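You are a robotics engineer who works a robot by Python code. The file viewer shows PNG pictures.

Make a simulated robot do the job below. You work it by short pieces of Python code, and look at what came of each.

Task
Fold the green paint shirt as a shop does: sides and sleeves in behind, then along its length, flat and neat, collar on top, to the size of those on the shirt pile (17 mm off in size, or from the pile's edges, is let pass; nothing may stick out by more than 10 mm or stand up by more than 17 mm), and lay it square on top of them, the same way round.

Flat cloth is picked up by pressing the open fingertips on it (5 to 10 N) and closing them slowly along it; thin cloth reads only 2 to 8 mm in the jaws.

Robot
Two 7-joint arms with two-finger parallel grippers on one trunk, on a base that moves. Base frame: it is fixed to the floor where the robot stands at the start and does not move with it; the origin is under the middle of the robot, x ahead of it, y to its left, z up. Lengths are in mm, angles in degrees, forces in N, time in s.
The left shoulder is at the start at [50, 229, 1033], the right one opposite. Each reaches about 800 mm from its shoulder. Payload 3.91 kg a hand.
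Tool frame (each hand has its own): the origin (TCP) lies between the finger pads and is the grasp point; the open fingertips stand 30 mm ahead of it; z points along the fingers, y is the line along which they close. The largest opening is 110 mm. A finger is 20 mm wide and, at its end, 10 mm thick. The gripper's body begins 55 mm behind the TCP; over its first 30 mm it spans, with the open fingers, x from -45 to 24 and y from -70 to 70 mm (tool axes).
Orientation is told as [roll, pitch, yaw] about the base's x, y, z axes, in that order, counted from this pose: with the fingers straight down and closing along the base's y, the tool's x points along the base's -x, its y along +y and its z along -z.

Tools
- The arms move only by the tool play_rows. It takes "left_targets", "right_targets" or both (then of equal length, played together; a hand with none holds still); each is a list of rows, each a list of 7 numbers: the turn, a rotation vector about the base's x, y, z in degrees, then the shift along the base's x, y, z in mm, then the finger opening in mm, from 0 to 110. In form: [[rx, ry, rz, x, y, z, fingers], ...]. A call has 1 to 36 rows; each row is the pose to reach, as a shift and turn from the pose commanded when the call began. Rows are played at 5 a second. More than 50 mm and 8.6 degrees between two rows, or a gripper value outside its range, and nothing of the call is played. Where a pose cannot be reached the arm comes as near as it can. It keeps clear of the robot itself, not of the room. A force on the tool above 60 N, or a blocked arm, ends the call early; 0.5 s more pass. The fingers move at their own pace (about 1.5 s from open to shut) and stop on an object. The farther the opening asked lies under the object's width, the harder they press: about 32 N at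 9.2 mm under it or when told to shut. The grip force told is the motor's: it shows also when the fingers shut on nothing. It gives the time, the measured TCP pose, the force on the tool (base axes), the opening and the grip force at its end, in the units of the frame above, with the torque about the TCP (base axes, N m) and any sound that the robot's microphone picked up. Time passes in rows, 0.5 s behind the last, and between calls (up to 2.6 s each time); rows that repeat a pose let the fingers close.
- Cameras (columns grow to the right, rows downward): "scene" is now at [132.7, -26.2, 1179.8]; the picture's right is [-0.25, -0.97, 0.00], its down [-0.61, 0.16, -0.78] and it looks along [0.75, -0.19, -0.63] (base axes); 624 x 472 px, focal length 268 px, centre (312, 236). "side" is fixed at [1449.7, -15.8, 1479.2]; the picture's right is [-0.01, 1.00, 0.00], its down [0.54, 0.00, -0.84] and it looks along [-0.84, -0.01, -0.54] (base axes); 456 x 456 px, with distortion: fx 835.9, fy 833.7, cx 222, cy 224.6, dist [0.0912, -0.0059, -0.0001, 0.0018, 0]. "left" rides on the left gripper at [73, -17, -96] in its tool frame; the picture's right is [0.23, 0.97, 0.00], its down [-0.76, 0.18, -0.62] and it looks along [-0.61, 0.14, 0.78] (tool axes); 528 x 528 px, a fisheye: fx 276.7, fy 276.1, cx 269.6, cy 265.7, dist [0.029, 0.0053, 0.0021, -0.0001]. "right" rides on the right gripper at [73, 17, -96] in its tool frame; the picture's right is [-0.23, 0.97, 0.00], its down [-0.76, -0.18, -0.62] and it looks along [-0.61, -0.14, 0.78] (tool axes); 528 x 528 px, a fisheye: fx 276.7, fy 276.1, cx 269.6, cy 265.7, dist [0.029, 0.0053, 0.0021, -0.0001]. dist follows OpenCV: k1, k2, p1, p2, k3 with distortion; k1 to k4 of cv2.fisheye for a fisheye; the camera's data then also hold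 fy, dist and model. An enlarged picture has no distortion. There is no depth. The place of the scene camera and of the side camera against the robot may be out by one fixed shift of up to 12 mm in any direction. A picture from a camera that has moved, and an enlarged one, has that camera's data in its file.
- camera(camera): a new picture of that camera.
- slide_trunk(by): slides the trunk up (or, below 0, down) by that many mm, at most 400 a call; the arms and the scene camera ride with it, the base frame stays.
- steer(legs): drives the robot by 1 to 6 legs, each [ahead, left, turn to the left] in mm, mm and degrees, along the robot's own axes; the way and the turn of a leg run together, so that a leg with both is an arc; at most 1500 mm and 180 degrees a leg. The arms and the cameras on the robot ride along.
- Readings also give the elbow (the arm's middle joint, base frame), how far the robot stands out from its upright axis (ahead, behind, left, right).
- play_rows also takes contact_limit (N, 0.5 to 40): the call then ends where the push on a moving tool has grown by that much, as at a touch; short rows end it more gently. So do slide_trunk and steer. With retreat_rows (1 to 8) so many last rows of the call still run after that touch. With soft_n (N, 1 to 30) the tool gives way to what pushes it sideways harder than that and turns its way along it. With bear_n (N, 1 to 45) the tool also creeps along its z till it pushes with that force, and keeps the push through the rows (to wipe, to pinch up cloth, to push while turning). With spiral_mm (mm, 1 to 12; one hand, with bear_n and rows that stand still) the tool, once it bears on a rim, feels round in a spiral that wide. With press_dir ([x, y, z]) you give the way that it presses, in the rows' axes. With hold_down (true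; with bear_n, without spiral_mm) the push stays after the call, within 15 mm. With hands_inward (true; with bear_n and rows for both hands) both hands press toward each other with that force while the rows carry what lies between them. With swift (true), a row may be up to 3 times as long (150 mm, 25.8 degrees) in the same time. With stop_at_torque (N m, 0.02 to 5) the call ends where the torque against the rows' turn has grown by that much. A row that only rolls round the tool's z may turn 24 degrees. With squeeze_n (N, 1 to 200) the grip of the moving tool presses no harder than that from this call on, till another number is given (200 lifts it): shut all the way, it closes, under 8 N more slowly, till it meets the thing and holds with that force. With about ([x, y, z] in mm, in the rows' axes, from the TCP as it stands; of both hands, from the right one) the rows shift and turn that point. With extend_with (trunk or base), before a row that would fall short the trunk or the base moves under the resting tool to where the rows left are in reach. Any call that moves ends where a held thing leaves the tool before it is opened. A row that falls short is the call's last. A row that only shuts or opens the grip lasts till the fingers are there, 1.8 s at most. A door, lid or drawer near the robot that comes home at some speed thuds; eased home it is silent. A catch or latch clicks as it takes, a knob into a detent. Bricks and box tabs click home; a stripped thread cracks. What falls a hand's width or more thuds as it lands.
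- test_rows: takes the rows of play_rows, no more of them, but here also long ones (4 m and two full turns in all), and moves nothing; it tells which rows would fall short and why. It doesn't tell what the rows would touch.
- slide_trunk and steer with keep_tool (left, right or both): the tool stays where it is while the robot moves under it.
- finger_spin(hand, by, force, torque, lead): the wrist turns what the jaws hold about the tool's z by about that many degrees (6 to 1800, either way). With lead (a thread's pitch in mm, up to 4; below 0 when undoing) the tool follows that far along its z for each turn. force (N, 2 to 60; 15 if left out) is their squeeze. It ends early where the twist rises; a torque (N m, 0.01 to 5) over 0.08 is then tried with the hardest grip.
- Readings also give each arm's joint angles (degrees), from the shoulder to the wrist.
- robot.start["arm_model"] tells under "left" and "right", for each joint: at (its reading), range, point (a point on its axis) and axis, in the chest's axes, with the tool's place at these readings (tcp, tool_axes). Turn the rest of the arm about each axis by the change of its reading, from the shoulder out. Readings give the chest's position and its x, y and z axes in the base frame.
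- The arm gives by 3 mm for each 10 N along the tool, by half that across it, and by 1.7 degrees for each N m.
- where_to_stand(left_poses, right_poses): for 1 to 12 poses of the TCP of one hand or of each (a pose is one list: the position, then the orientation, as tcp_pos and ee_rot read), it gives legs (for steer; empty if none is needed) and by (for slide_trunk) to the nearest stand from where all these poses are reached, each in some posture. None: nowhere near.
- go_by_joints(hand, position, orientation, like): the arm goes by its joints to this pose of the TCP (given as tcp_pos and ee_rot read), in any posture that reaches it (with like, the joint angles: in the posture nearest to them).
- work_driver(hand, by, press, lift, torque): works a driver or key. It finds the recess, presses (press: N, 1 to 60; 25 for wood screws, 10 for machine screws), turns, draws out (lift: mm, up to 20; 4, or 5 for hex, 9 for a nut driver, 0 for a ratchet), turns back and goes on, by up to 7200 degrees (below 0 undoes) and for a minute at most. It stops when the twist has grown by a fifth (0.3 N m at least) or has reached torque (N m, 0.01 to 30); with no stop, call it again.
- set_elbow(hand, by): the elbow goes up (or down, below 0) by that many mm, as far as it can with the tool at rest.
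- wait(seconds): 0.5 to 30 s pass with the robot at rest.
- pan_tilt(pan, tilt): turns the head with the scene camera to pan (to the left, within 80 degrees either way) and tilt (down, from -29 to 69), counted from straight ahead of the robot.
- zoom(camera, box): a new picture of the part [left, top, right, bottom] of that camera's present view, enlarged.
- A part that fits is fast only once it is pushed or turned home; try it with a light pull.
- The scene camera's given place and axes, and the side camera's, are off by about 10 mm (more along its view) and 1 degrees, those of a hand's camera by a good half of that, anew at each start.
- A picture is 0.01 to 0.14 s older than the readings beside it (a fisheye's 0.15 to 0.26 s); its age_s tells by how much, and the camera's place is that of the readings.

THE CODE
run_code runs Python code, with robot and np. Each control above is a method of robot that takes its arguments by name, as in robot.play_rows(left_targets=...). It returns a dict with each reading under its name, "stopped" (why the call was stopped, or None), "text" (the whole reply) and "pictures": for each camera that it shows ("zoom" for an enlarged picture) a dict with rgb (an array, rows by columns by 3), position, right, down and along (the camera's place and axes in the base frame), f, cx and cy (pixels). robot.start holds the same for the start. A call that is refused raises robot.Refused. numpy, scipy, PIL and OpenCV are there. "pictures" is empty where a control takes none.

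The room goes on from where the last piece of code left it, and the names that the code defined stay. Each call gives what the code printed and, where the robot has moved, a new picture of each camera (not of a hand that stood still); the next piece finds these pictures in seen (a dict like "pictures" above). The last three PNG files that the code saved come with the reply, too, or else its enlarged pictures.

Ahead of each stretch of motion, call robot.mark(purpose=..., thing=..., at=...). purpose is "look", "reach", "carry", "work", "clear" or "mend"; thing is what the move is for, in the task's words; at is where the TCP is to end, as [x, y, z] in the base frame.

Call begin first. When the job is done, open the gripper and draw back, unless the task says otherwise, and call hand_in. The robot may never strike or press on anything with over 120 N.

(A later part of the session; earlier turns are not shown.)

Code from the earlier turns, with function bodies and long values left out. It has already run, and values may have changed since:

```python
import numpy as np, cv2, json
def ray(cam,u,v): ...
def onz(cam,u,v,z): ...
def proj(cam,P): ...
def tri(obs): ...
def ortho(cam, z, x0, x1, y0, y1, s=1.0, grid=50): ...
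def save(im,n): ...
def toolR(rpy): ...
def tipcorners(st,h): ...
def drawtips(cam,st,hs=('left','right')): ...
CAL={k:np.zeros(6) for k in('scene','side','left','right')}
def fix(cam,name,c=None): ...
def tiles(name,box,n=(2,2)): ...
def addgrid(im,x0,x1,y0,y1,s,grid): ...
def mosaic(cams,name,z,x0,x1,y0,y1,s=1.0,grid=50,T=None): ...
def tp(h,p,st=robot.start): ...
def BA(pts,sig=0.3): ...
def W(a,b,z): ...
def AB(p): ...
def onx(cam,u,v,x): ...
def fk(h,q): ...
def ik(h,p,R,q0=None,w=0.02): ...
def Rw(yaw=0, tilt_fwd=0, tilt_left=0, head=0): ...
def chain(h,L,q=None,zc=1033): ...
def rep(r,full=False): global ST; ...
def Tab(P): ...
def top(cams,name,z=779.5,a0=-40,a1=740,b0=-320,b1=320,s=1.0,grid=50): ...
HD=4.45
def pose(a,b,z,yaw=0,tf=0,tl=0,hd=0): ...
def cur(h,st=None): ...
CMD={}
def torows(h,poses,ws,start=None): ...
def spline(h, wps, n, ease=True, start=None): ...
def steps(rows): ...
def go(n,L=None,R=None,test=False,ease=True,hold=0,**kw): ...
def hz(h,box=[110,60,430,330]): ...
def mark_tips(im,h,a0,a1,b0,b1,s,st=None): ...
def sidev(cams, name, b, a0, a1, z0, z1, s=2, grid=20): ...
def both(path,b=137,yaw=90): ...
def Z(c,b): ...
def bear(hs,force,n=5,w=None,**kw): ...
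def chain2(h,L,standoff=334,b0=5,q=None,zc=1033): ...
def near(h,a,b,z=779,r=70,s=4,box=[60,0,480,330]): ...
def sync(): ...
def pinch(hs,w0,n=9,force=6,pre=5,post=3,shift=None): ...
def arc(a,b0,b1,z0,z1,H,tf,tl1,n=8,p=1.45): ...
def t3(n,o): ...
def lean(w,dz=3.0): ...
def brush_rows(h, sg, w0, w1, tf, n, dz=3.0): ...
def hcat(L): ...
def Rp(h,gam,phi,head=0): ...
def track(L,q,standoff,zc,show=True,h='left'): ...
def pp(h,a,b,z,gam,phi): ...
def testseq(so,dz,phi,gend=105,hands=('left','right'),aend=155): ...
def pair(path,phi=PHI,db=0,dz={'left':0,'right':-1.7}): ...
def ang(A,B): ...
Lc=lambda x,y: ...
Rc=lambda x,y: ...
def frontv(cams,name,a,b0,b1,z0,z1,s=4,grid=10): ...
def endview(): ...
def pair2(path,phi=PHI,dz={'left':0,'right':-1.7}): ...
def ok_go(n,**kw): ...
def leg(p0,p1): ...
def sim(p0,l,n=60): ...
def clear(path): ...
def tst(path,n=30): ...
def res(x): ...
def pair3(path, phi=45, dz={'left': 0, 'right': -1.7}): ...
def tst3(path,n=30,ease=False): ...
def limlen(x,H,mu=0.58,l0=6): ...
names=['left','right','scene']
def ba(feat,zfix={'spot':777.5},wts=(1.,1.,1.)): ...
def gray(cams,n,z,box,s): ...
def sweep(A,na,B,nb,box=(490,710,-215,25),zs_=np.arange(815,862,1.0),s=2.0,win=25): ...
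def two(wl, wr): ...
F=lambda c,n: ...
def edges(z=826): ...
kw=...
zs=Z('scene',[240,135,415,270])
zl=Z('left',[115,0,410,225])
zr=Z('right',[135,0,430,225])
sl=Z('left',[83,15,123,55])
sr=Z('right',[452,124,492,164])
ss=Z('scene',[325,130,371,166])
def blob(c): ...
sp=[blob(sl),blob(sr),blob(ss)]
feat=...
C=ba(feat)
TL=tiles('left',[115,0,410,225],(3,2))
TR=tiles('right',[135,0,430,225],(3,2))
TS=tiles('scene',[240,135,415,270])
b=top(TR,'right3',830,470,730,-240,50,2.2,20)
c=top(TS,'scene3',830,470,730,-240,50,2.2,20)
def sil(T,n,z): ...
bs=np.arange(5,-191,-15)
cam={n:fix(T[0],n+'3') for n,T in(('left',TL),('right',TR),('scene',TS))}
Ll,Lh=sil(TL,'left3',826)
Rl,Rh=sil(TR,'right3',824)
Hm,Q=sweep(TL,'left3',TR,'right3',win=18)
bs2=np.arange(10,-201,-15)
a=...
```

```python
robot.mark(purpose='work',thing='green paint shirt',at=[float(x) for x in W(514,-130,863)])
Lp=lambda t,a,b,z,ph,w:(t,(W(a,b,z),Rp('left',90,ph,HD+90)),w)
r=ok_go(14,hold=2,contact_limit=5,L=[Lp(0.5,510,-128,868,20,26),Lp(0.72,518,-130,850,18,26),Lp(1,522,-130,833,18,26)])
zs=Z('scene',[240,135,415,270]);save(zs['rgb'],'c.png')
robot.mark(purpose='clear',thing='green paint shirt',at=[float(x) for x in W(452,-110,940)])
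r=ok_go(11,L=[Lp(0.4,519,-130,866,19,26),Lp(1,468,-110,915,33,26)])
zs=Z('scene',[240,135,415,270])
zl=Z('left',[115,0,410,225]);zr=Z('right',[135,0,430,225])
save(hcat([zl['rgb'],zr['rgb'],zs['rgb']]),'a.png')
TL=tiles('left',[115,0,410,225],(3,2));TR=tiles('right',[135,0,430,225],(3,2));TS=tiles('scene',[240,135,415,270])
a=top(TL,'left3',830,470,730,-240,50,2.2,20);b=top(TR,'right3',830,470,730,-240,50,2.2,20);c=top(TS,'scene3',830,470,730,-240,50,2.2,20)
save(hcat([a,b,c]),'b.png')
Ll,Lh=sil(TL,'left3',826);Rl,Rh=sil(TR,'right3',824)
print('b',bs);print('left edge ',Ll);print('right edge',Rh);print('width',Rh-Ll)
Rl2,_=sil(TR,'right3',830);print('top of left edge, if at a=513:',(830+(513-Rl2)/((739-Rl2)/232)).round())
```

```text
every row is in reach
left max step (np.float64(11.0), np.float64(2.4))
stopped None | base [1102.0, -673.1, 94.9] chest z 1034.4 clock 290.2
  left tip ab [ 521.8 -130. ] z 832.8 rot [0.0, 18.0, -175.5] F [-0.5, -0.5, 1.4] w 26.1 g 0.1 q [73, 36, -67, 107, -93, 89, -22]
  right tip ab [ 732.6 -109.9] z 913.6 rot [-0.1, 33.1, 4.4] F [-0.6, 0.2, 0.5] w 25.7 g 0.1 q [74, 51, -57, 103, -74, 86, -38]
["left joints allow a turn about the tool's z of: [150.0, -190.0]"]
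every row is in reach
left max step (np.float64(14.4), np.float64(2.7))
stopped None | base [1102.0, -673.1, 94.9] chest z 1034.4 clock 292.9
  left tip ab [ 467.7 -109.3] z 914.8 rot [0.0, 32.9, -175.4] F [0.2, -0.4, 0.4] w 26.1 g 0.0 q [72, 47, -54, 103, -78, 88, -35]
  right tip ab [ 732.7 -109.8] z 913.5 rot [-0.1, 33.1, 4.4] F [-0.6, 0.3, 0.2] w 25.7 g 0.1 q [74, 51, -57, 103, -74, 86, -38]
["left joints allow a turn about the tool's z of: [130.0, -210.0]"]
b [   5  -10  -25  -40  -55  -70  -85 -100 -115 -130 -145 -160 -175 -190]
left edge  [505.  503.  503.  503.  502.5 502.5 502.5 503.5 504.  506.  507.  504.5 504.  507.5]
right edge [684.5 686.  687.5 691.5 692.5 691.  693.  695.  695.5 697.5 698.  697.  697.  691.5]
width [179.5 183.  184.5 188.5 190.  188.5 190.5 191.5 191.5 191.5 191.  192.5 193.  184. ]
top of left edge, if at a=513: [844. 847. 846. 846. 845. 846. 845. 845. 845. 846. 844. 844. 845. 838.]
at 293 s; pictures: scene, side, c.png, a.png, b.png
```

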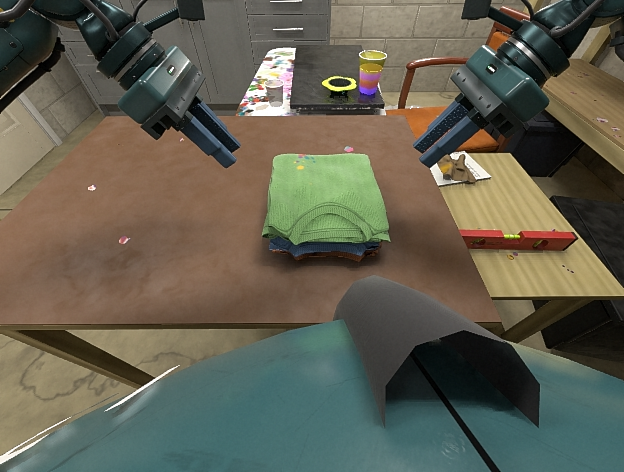

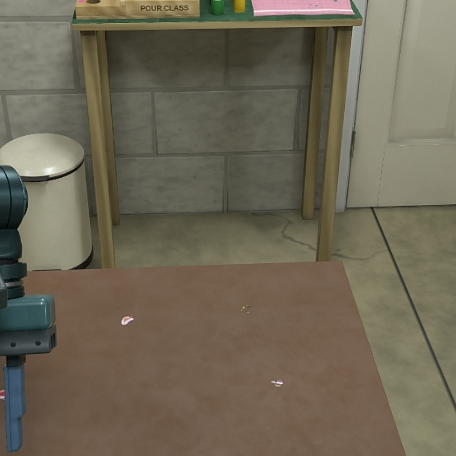

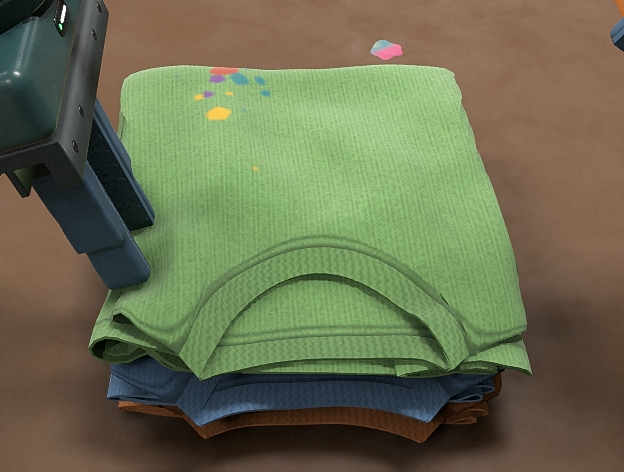

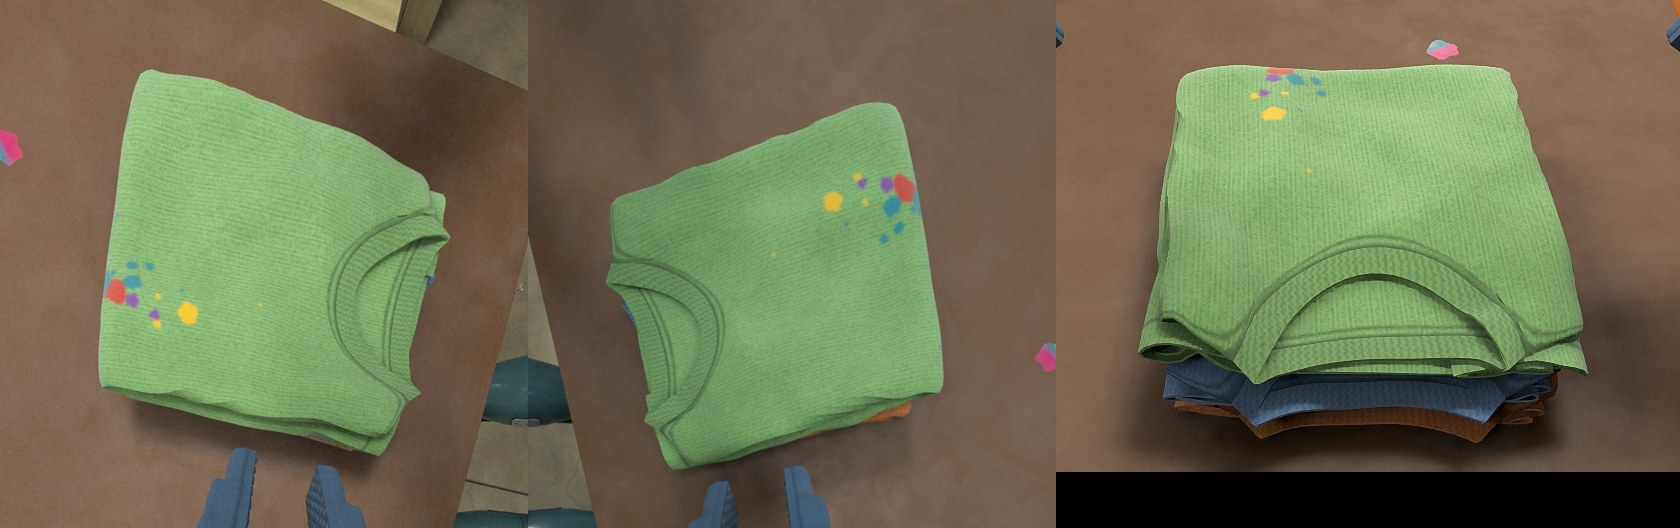

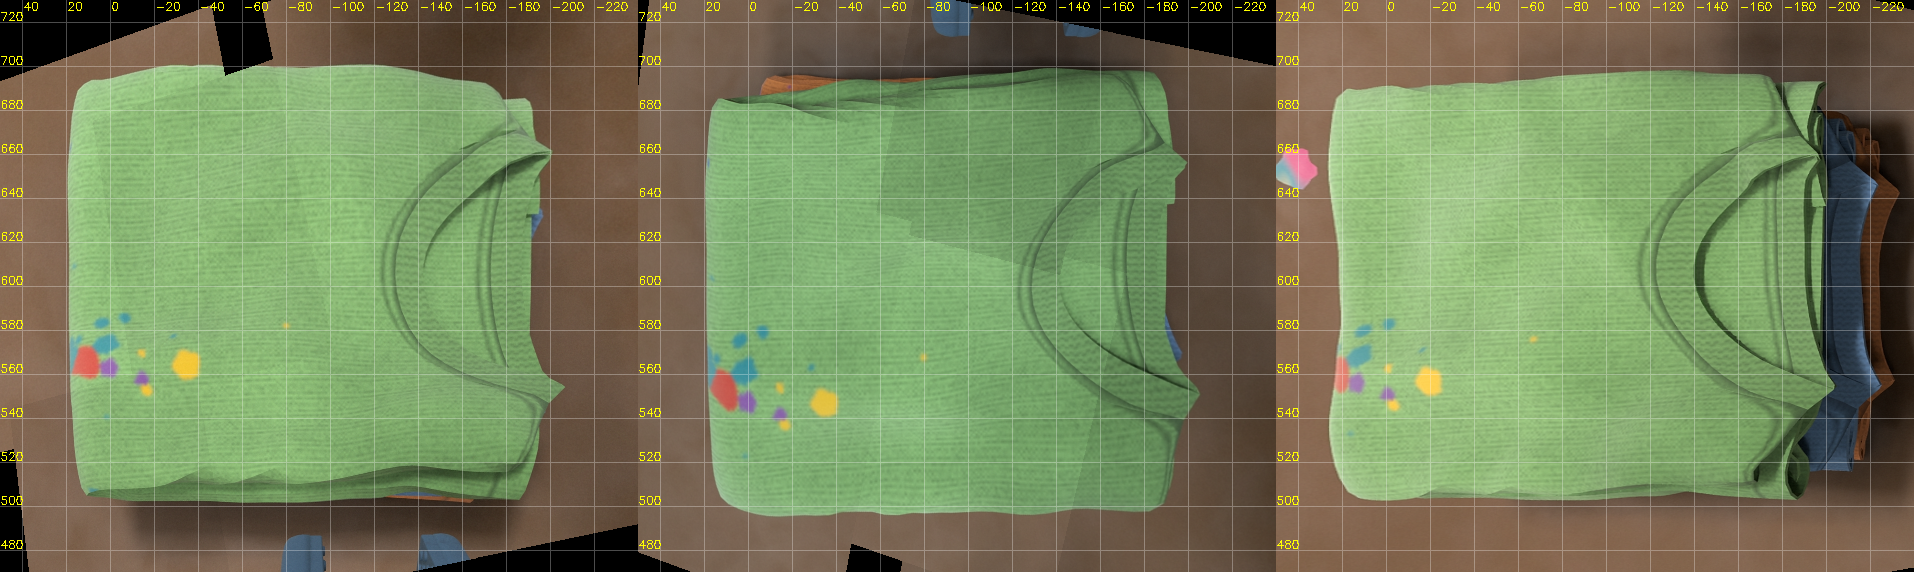

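```python
robot.mark(purpose='work',thing='green paint shirt',at=[float(x) for x in W(501,-166,853)])
r=ok_go(18,contact_limit=3,L=[Lp(0.45,474,-155,850,14,18),Lp(0.68,484,-166,825,8,18),Lp(0.78,492,-166,823.5,8,18),Lp(1,505,-166,823.5,8,18)])
robot.mark(purpose='clear',thing='green paint shirt',at=[float(x) for x in W(452,-110,940)])
r=ok_go(12,L=[Lp(0.3,484,-165,825,8,18),Lp(0.6,472,-148,858,16,22),Lp(1,468,-110,915,33,26)])
zs=Z('scene',[240,135,415,270])
zl=Z('left',[115,0,410,225]);zr=Z('right',[135,0,430,225])
save(hcat([zl['rgb'],zr['rgb'],zs['rgb']]),'a.png')
TL=tiles('left',[115,0,410,225],(3,2));TR=tiles('right',[135,0,430,225],(3,2));TS=tiles('scene',[240,135,415,270])
a=top(TL,'left3',830,470,730,-240,50,2.2,20);b=top(TR,'right3',830,470,730,-240,50,2.2,20);c=top(TS,'scene3',830,470,730,-240,50,2.2,20)
save(hcat([a,b,c]),'b.png')
Ll,Lh=sil(TL,'left3',826);Rl,Rh=sil(TR,'right3',824)
print('b',bs);print('left edge ',Ll);print('right edge',Rh);print('width',Rh-Ll)
Rl2,_=sil(TR,'right3',830);print('top of left edge, if at a=513:',(830+(513-Rl2)/((739-Rl2)/232)).round())
```

```text
every row is in reach
left max step (np.float64(10.9), np.float64(2.9))
stopped None | base [1102.0, -673.1, 94.9] chest z 1034.4 clock 298.8
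  left tip ab [ 505.1 -165.4] z 823.1 rot [-0.2, 7.8, -175.6] F [-0.3, -0.4, 0.3] w 17.9 g 0.0 q [74, 35, -70, 114, -96, 97, -14]
  right tip ab [ 732.7 -109.8] z 913.6 rot [-0.1, 33.1, 4.4] F [-0.5, 0.0, 0.3] w 25.7 g 0.1 q [74, 51, -57, 103, -74, 86, -38]
["left joints allow a turn about the tool's z of: [150.0, -190.0]"]
every row is in reach
left max step (np.float64(16.8), np.float64(4.3))
stopped None | base [1102.0, -673.1, 94.9] chest z 1034.3 clock 301.6
  left tip ab [ 467.2 -109.8] z 914.6 rot [-0.1, 32.8, -175.4] F [-0.1, -0.4, 0.4] w 25.0 g 0.2 q [73, 47, -55, 103, -77, 88, -35]
  right tip ab [ 732.6 -109.8] z 913.6 rot [-0.1, 33.1, 4.4] F [-0.3, 0.0, 0.4] w 25.7 g 0.1 q [74, 51, -57, 103, -74, 86, -38]
["left joints allow a turn about the tool's z of: [130.0, -210.0]"]
b [   5  -10  -25  -40  -55  -70  -85 -100 -115 -130 -145 -160 -175 -190]
left edge  [504.5 503.  503.  503.  502.5 502.  502.  503.  504.5 506.5 509.  508.5 508.  511.5]
right edge [684.5 686.  687.5 692.  692.5 691.  693.  695.  695.5 697.5 698.  697.  697.  691. ]
width [180.  183.  184.5 189.  190.  189.  191.  192.  191.  191.  189.  188.5 189.  179.5]
top of left edge, if at a=513: [844. 847. 846. 846. 845. 846. 845. 846. 847. 848. 847. 847. 847. 843.]
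at 302 s; pictures: scene, side, a.png, b.png
```

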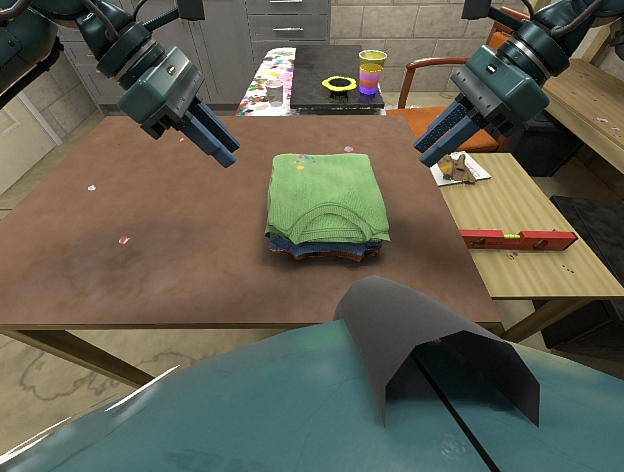

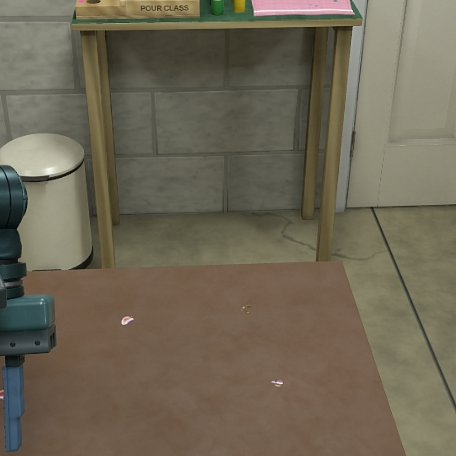

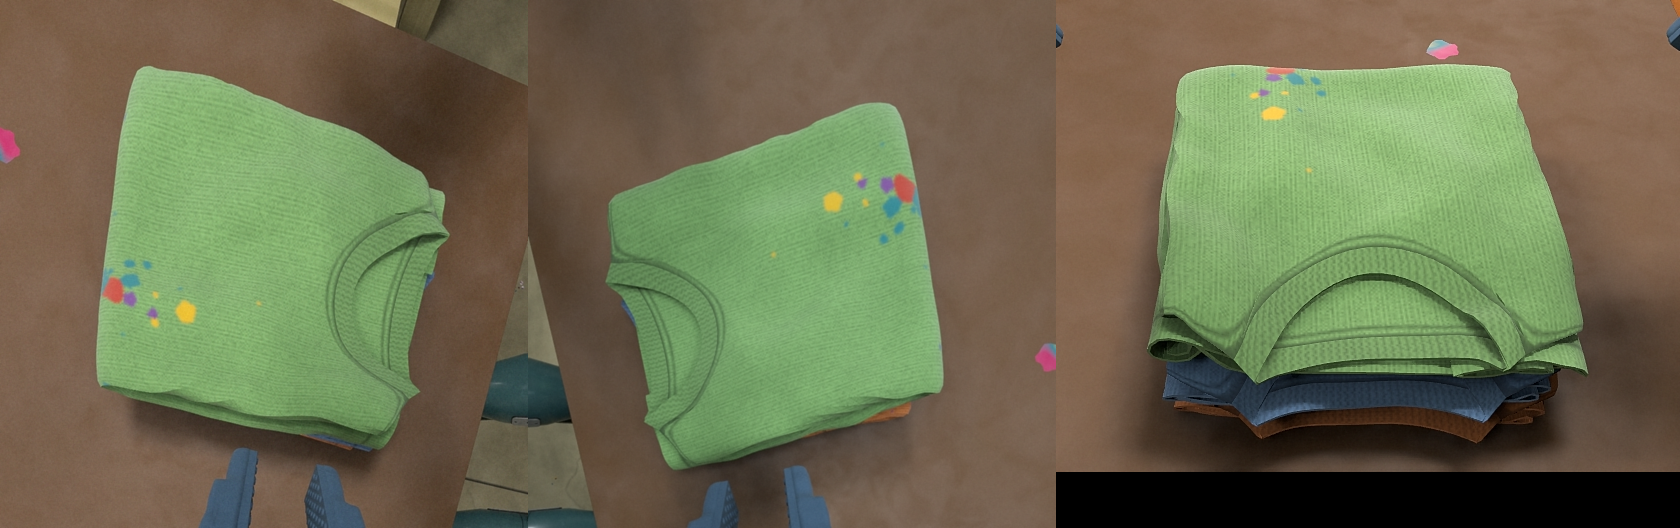

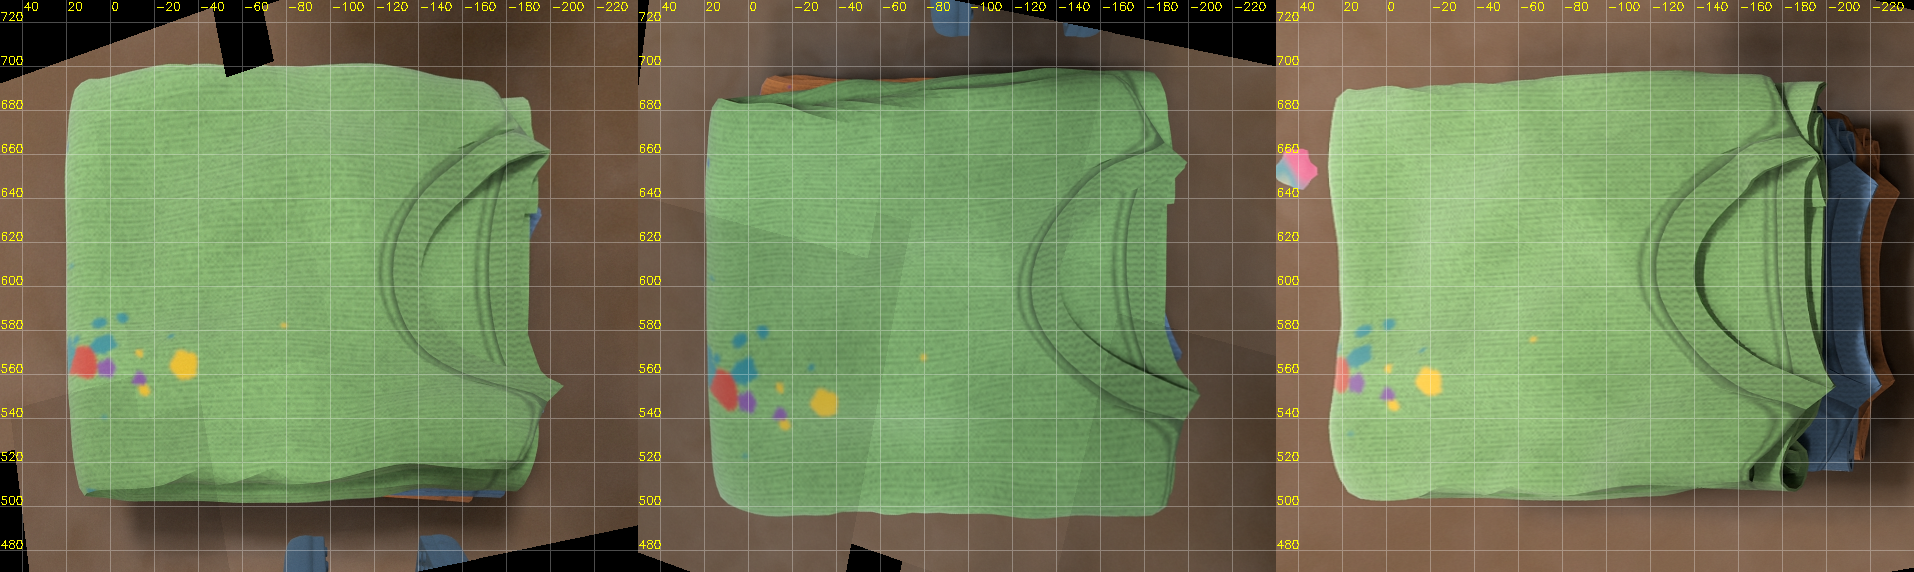

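```python
robot.mark(purpose='clear',thing='green paint shirt',at=[float(x) for x in W(385,-190,1025)])
r=ok_go(12,**two([(1,400,-190,1000,28,70)],[(1,790,-190,1000,28,70)]))
zs2=Z('scene',[240,135,415,270])
print('mean picture change on the pile',np.abs(zs2['rgb'][60:440,90:540].astype(int)-zs['rgb'][60:440,90:540]).mean().round(1))
save(hcat([zs['rgb'],zs2['rgb']]),'a.png')
```

```text
every row is in reach
left max step (np.float64(14.3), np.float64(0.5))
right max step (np.float64(13.9), np.float64(0.5))
stopped None | base [1102.0, -673.1, 94.9] chest z 1034.3 clock 304.7
  left tip ab [ 400.  -189.7] z 999.4 rot [-0.2, 27.6, -175.2] F [0.0, -0.3, 0.3] w 71.0 g 0.1 q [81, 59, -47, 114, -64, 100, -27]
  right tip ab [ 790.9 -189.7] z 997.8 rot [0.1, 27.9, 4.6] F [-0.3, 0.2, 0.5] w 70.6 g 0.0 q [83, 62, -49, 114, -62, 99, -30]
["left joints allow a turn about the tool's z of: [150.0, -210.0]", "right joints allow a turn about the tool's z of: [210.0, -150.0]"]
mean picture change on the pile 5.5
at 305 s; pictures: scene, right, left, side, a.png
```

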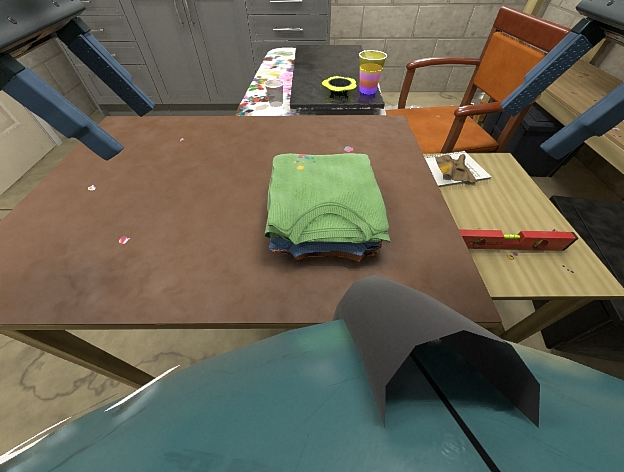

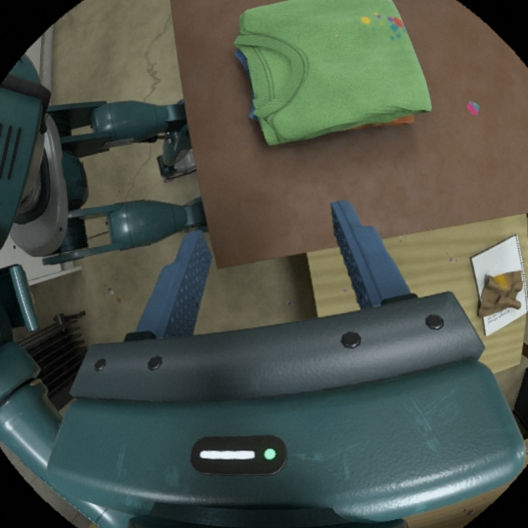

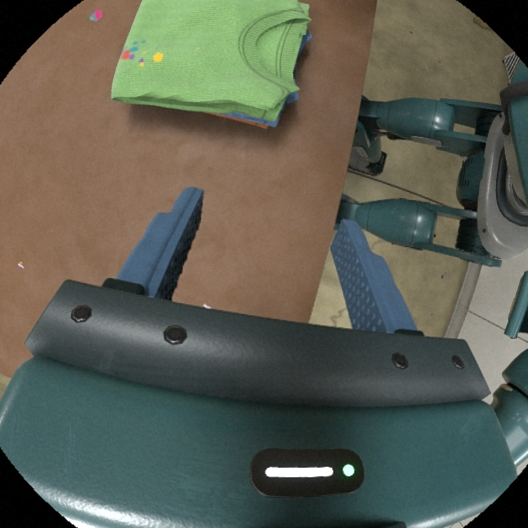

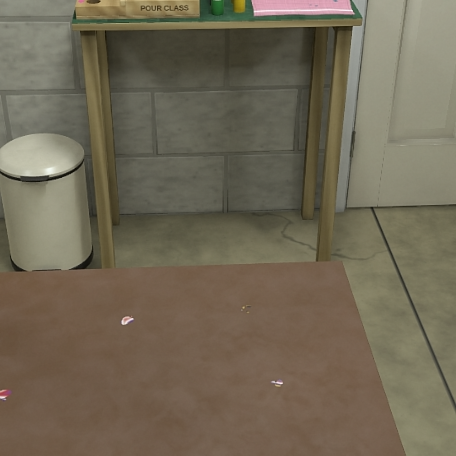

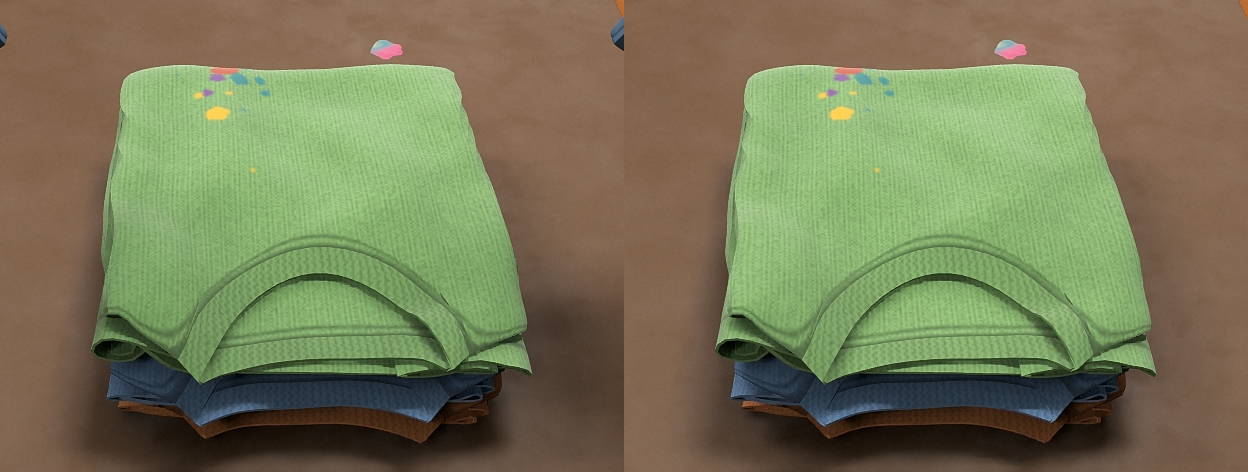

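Request:
hand_in()

```text
Handed in.
```

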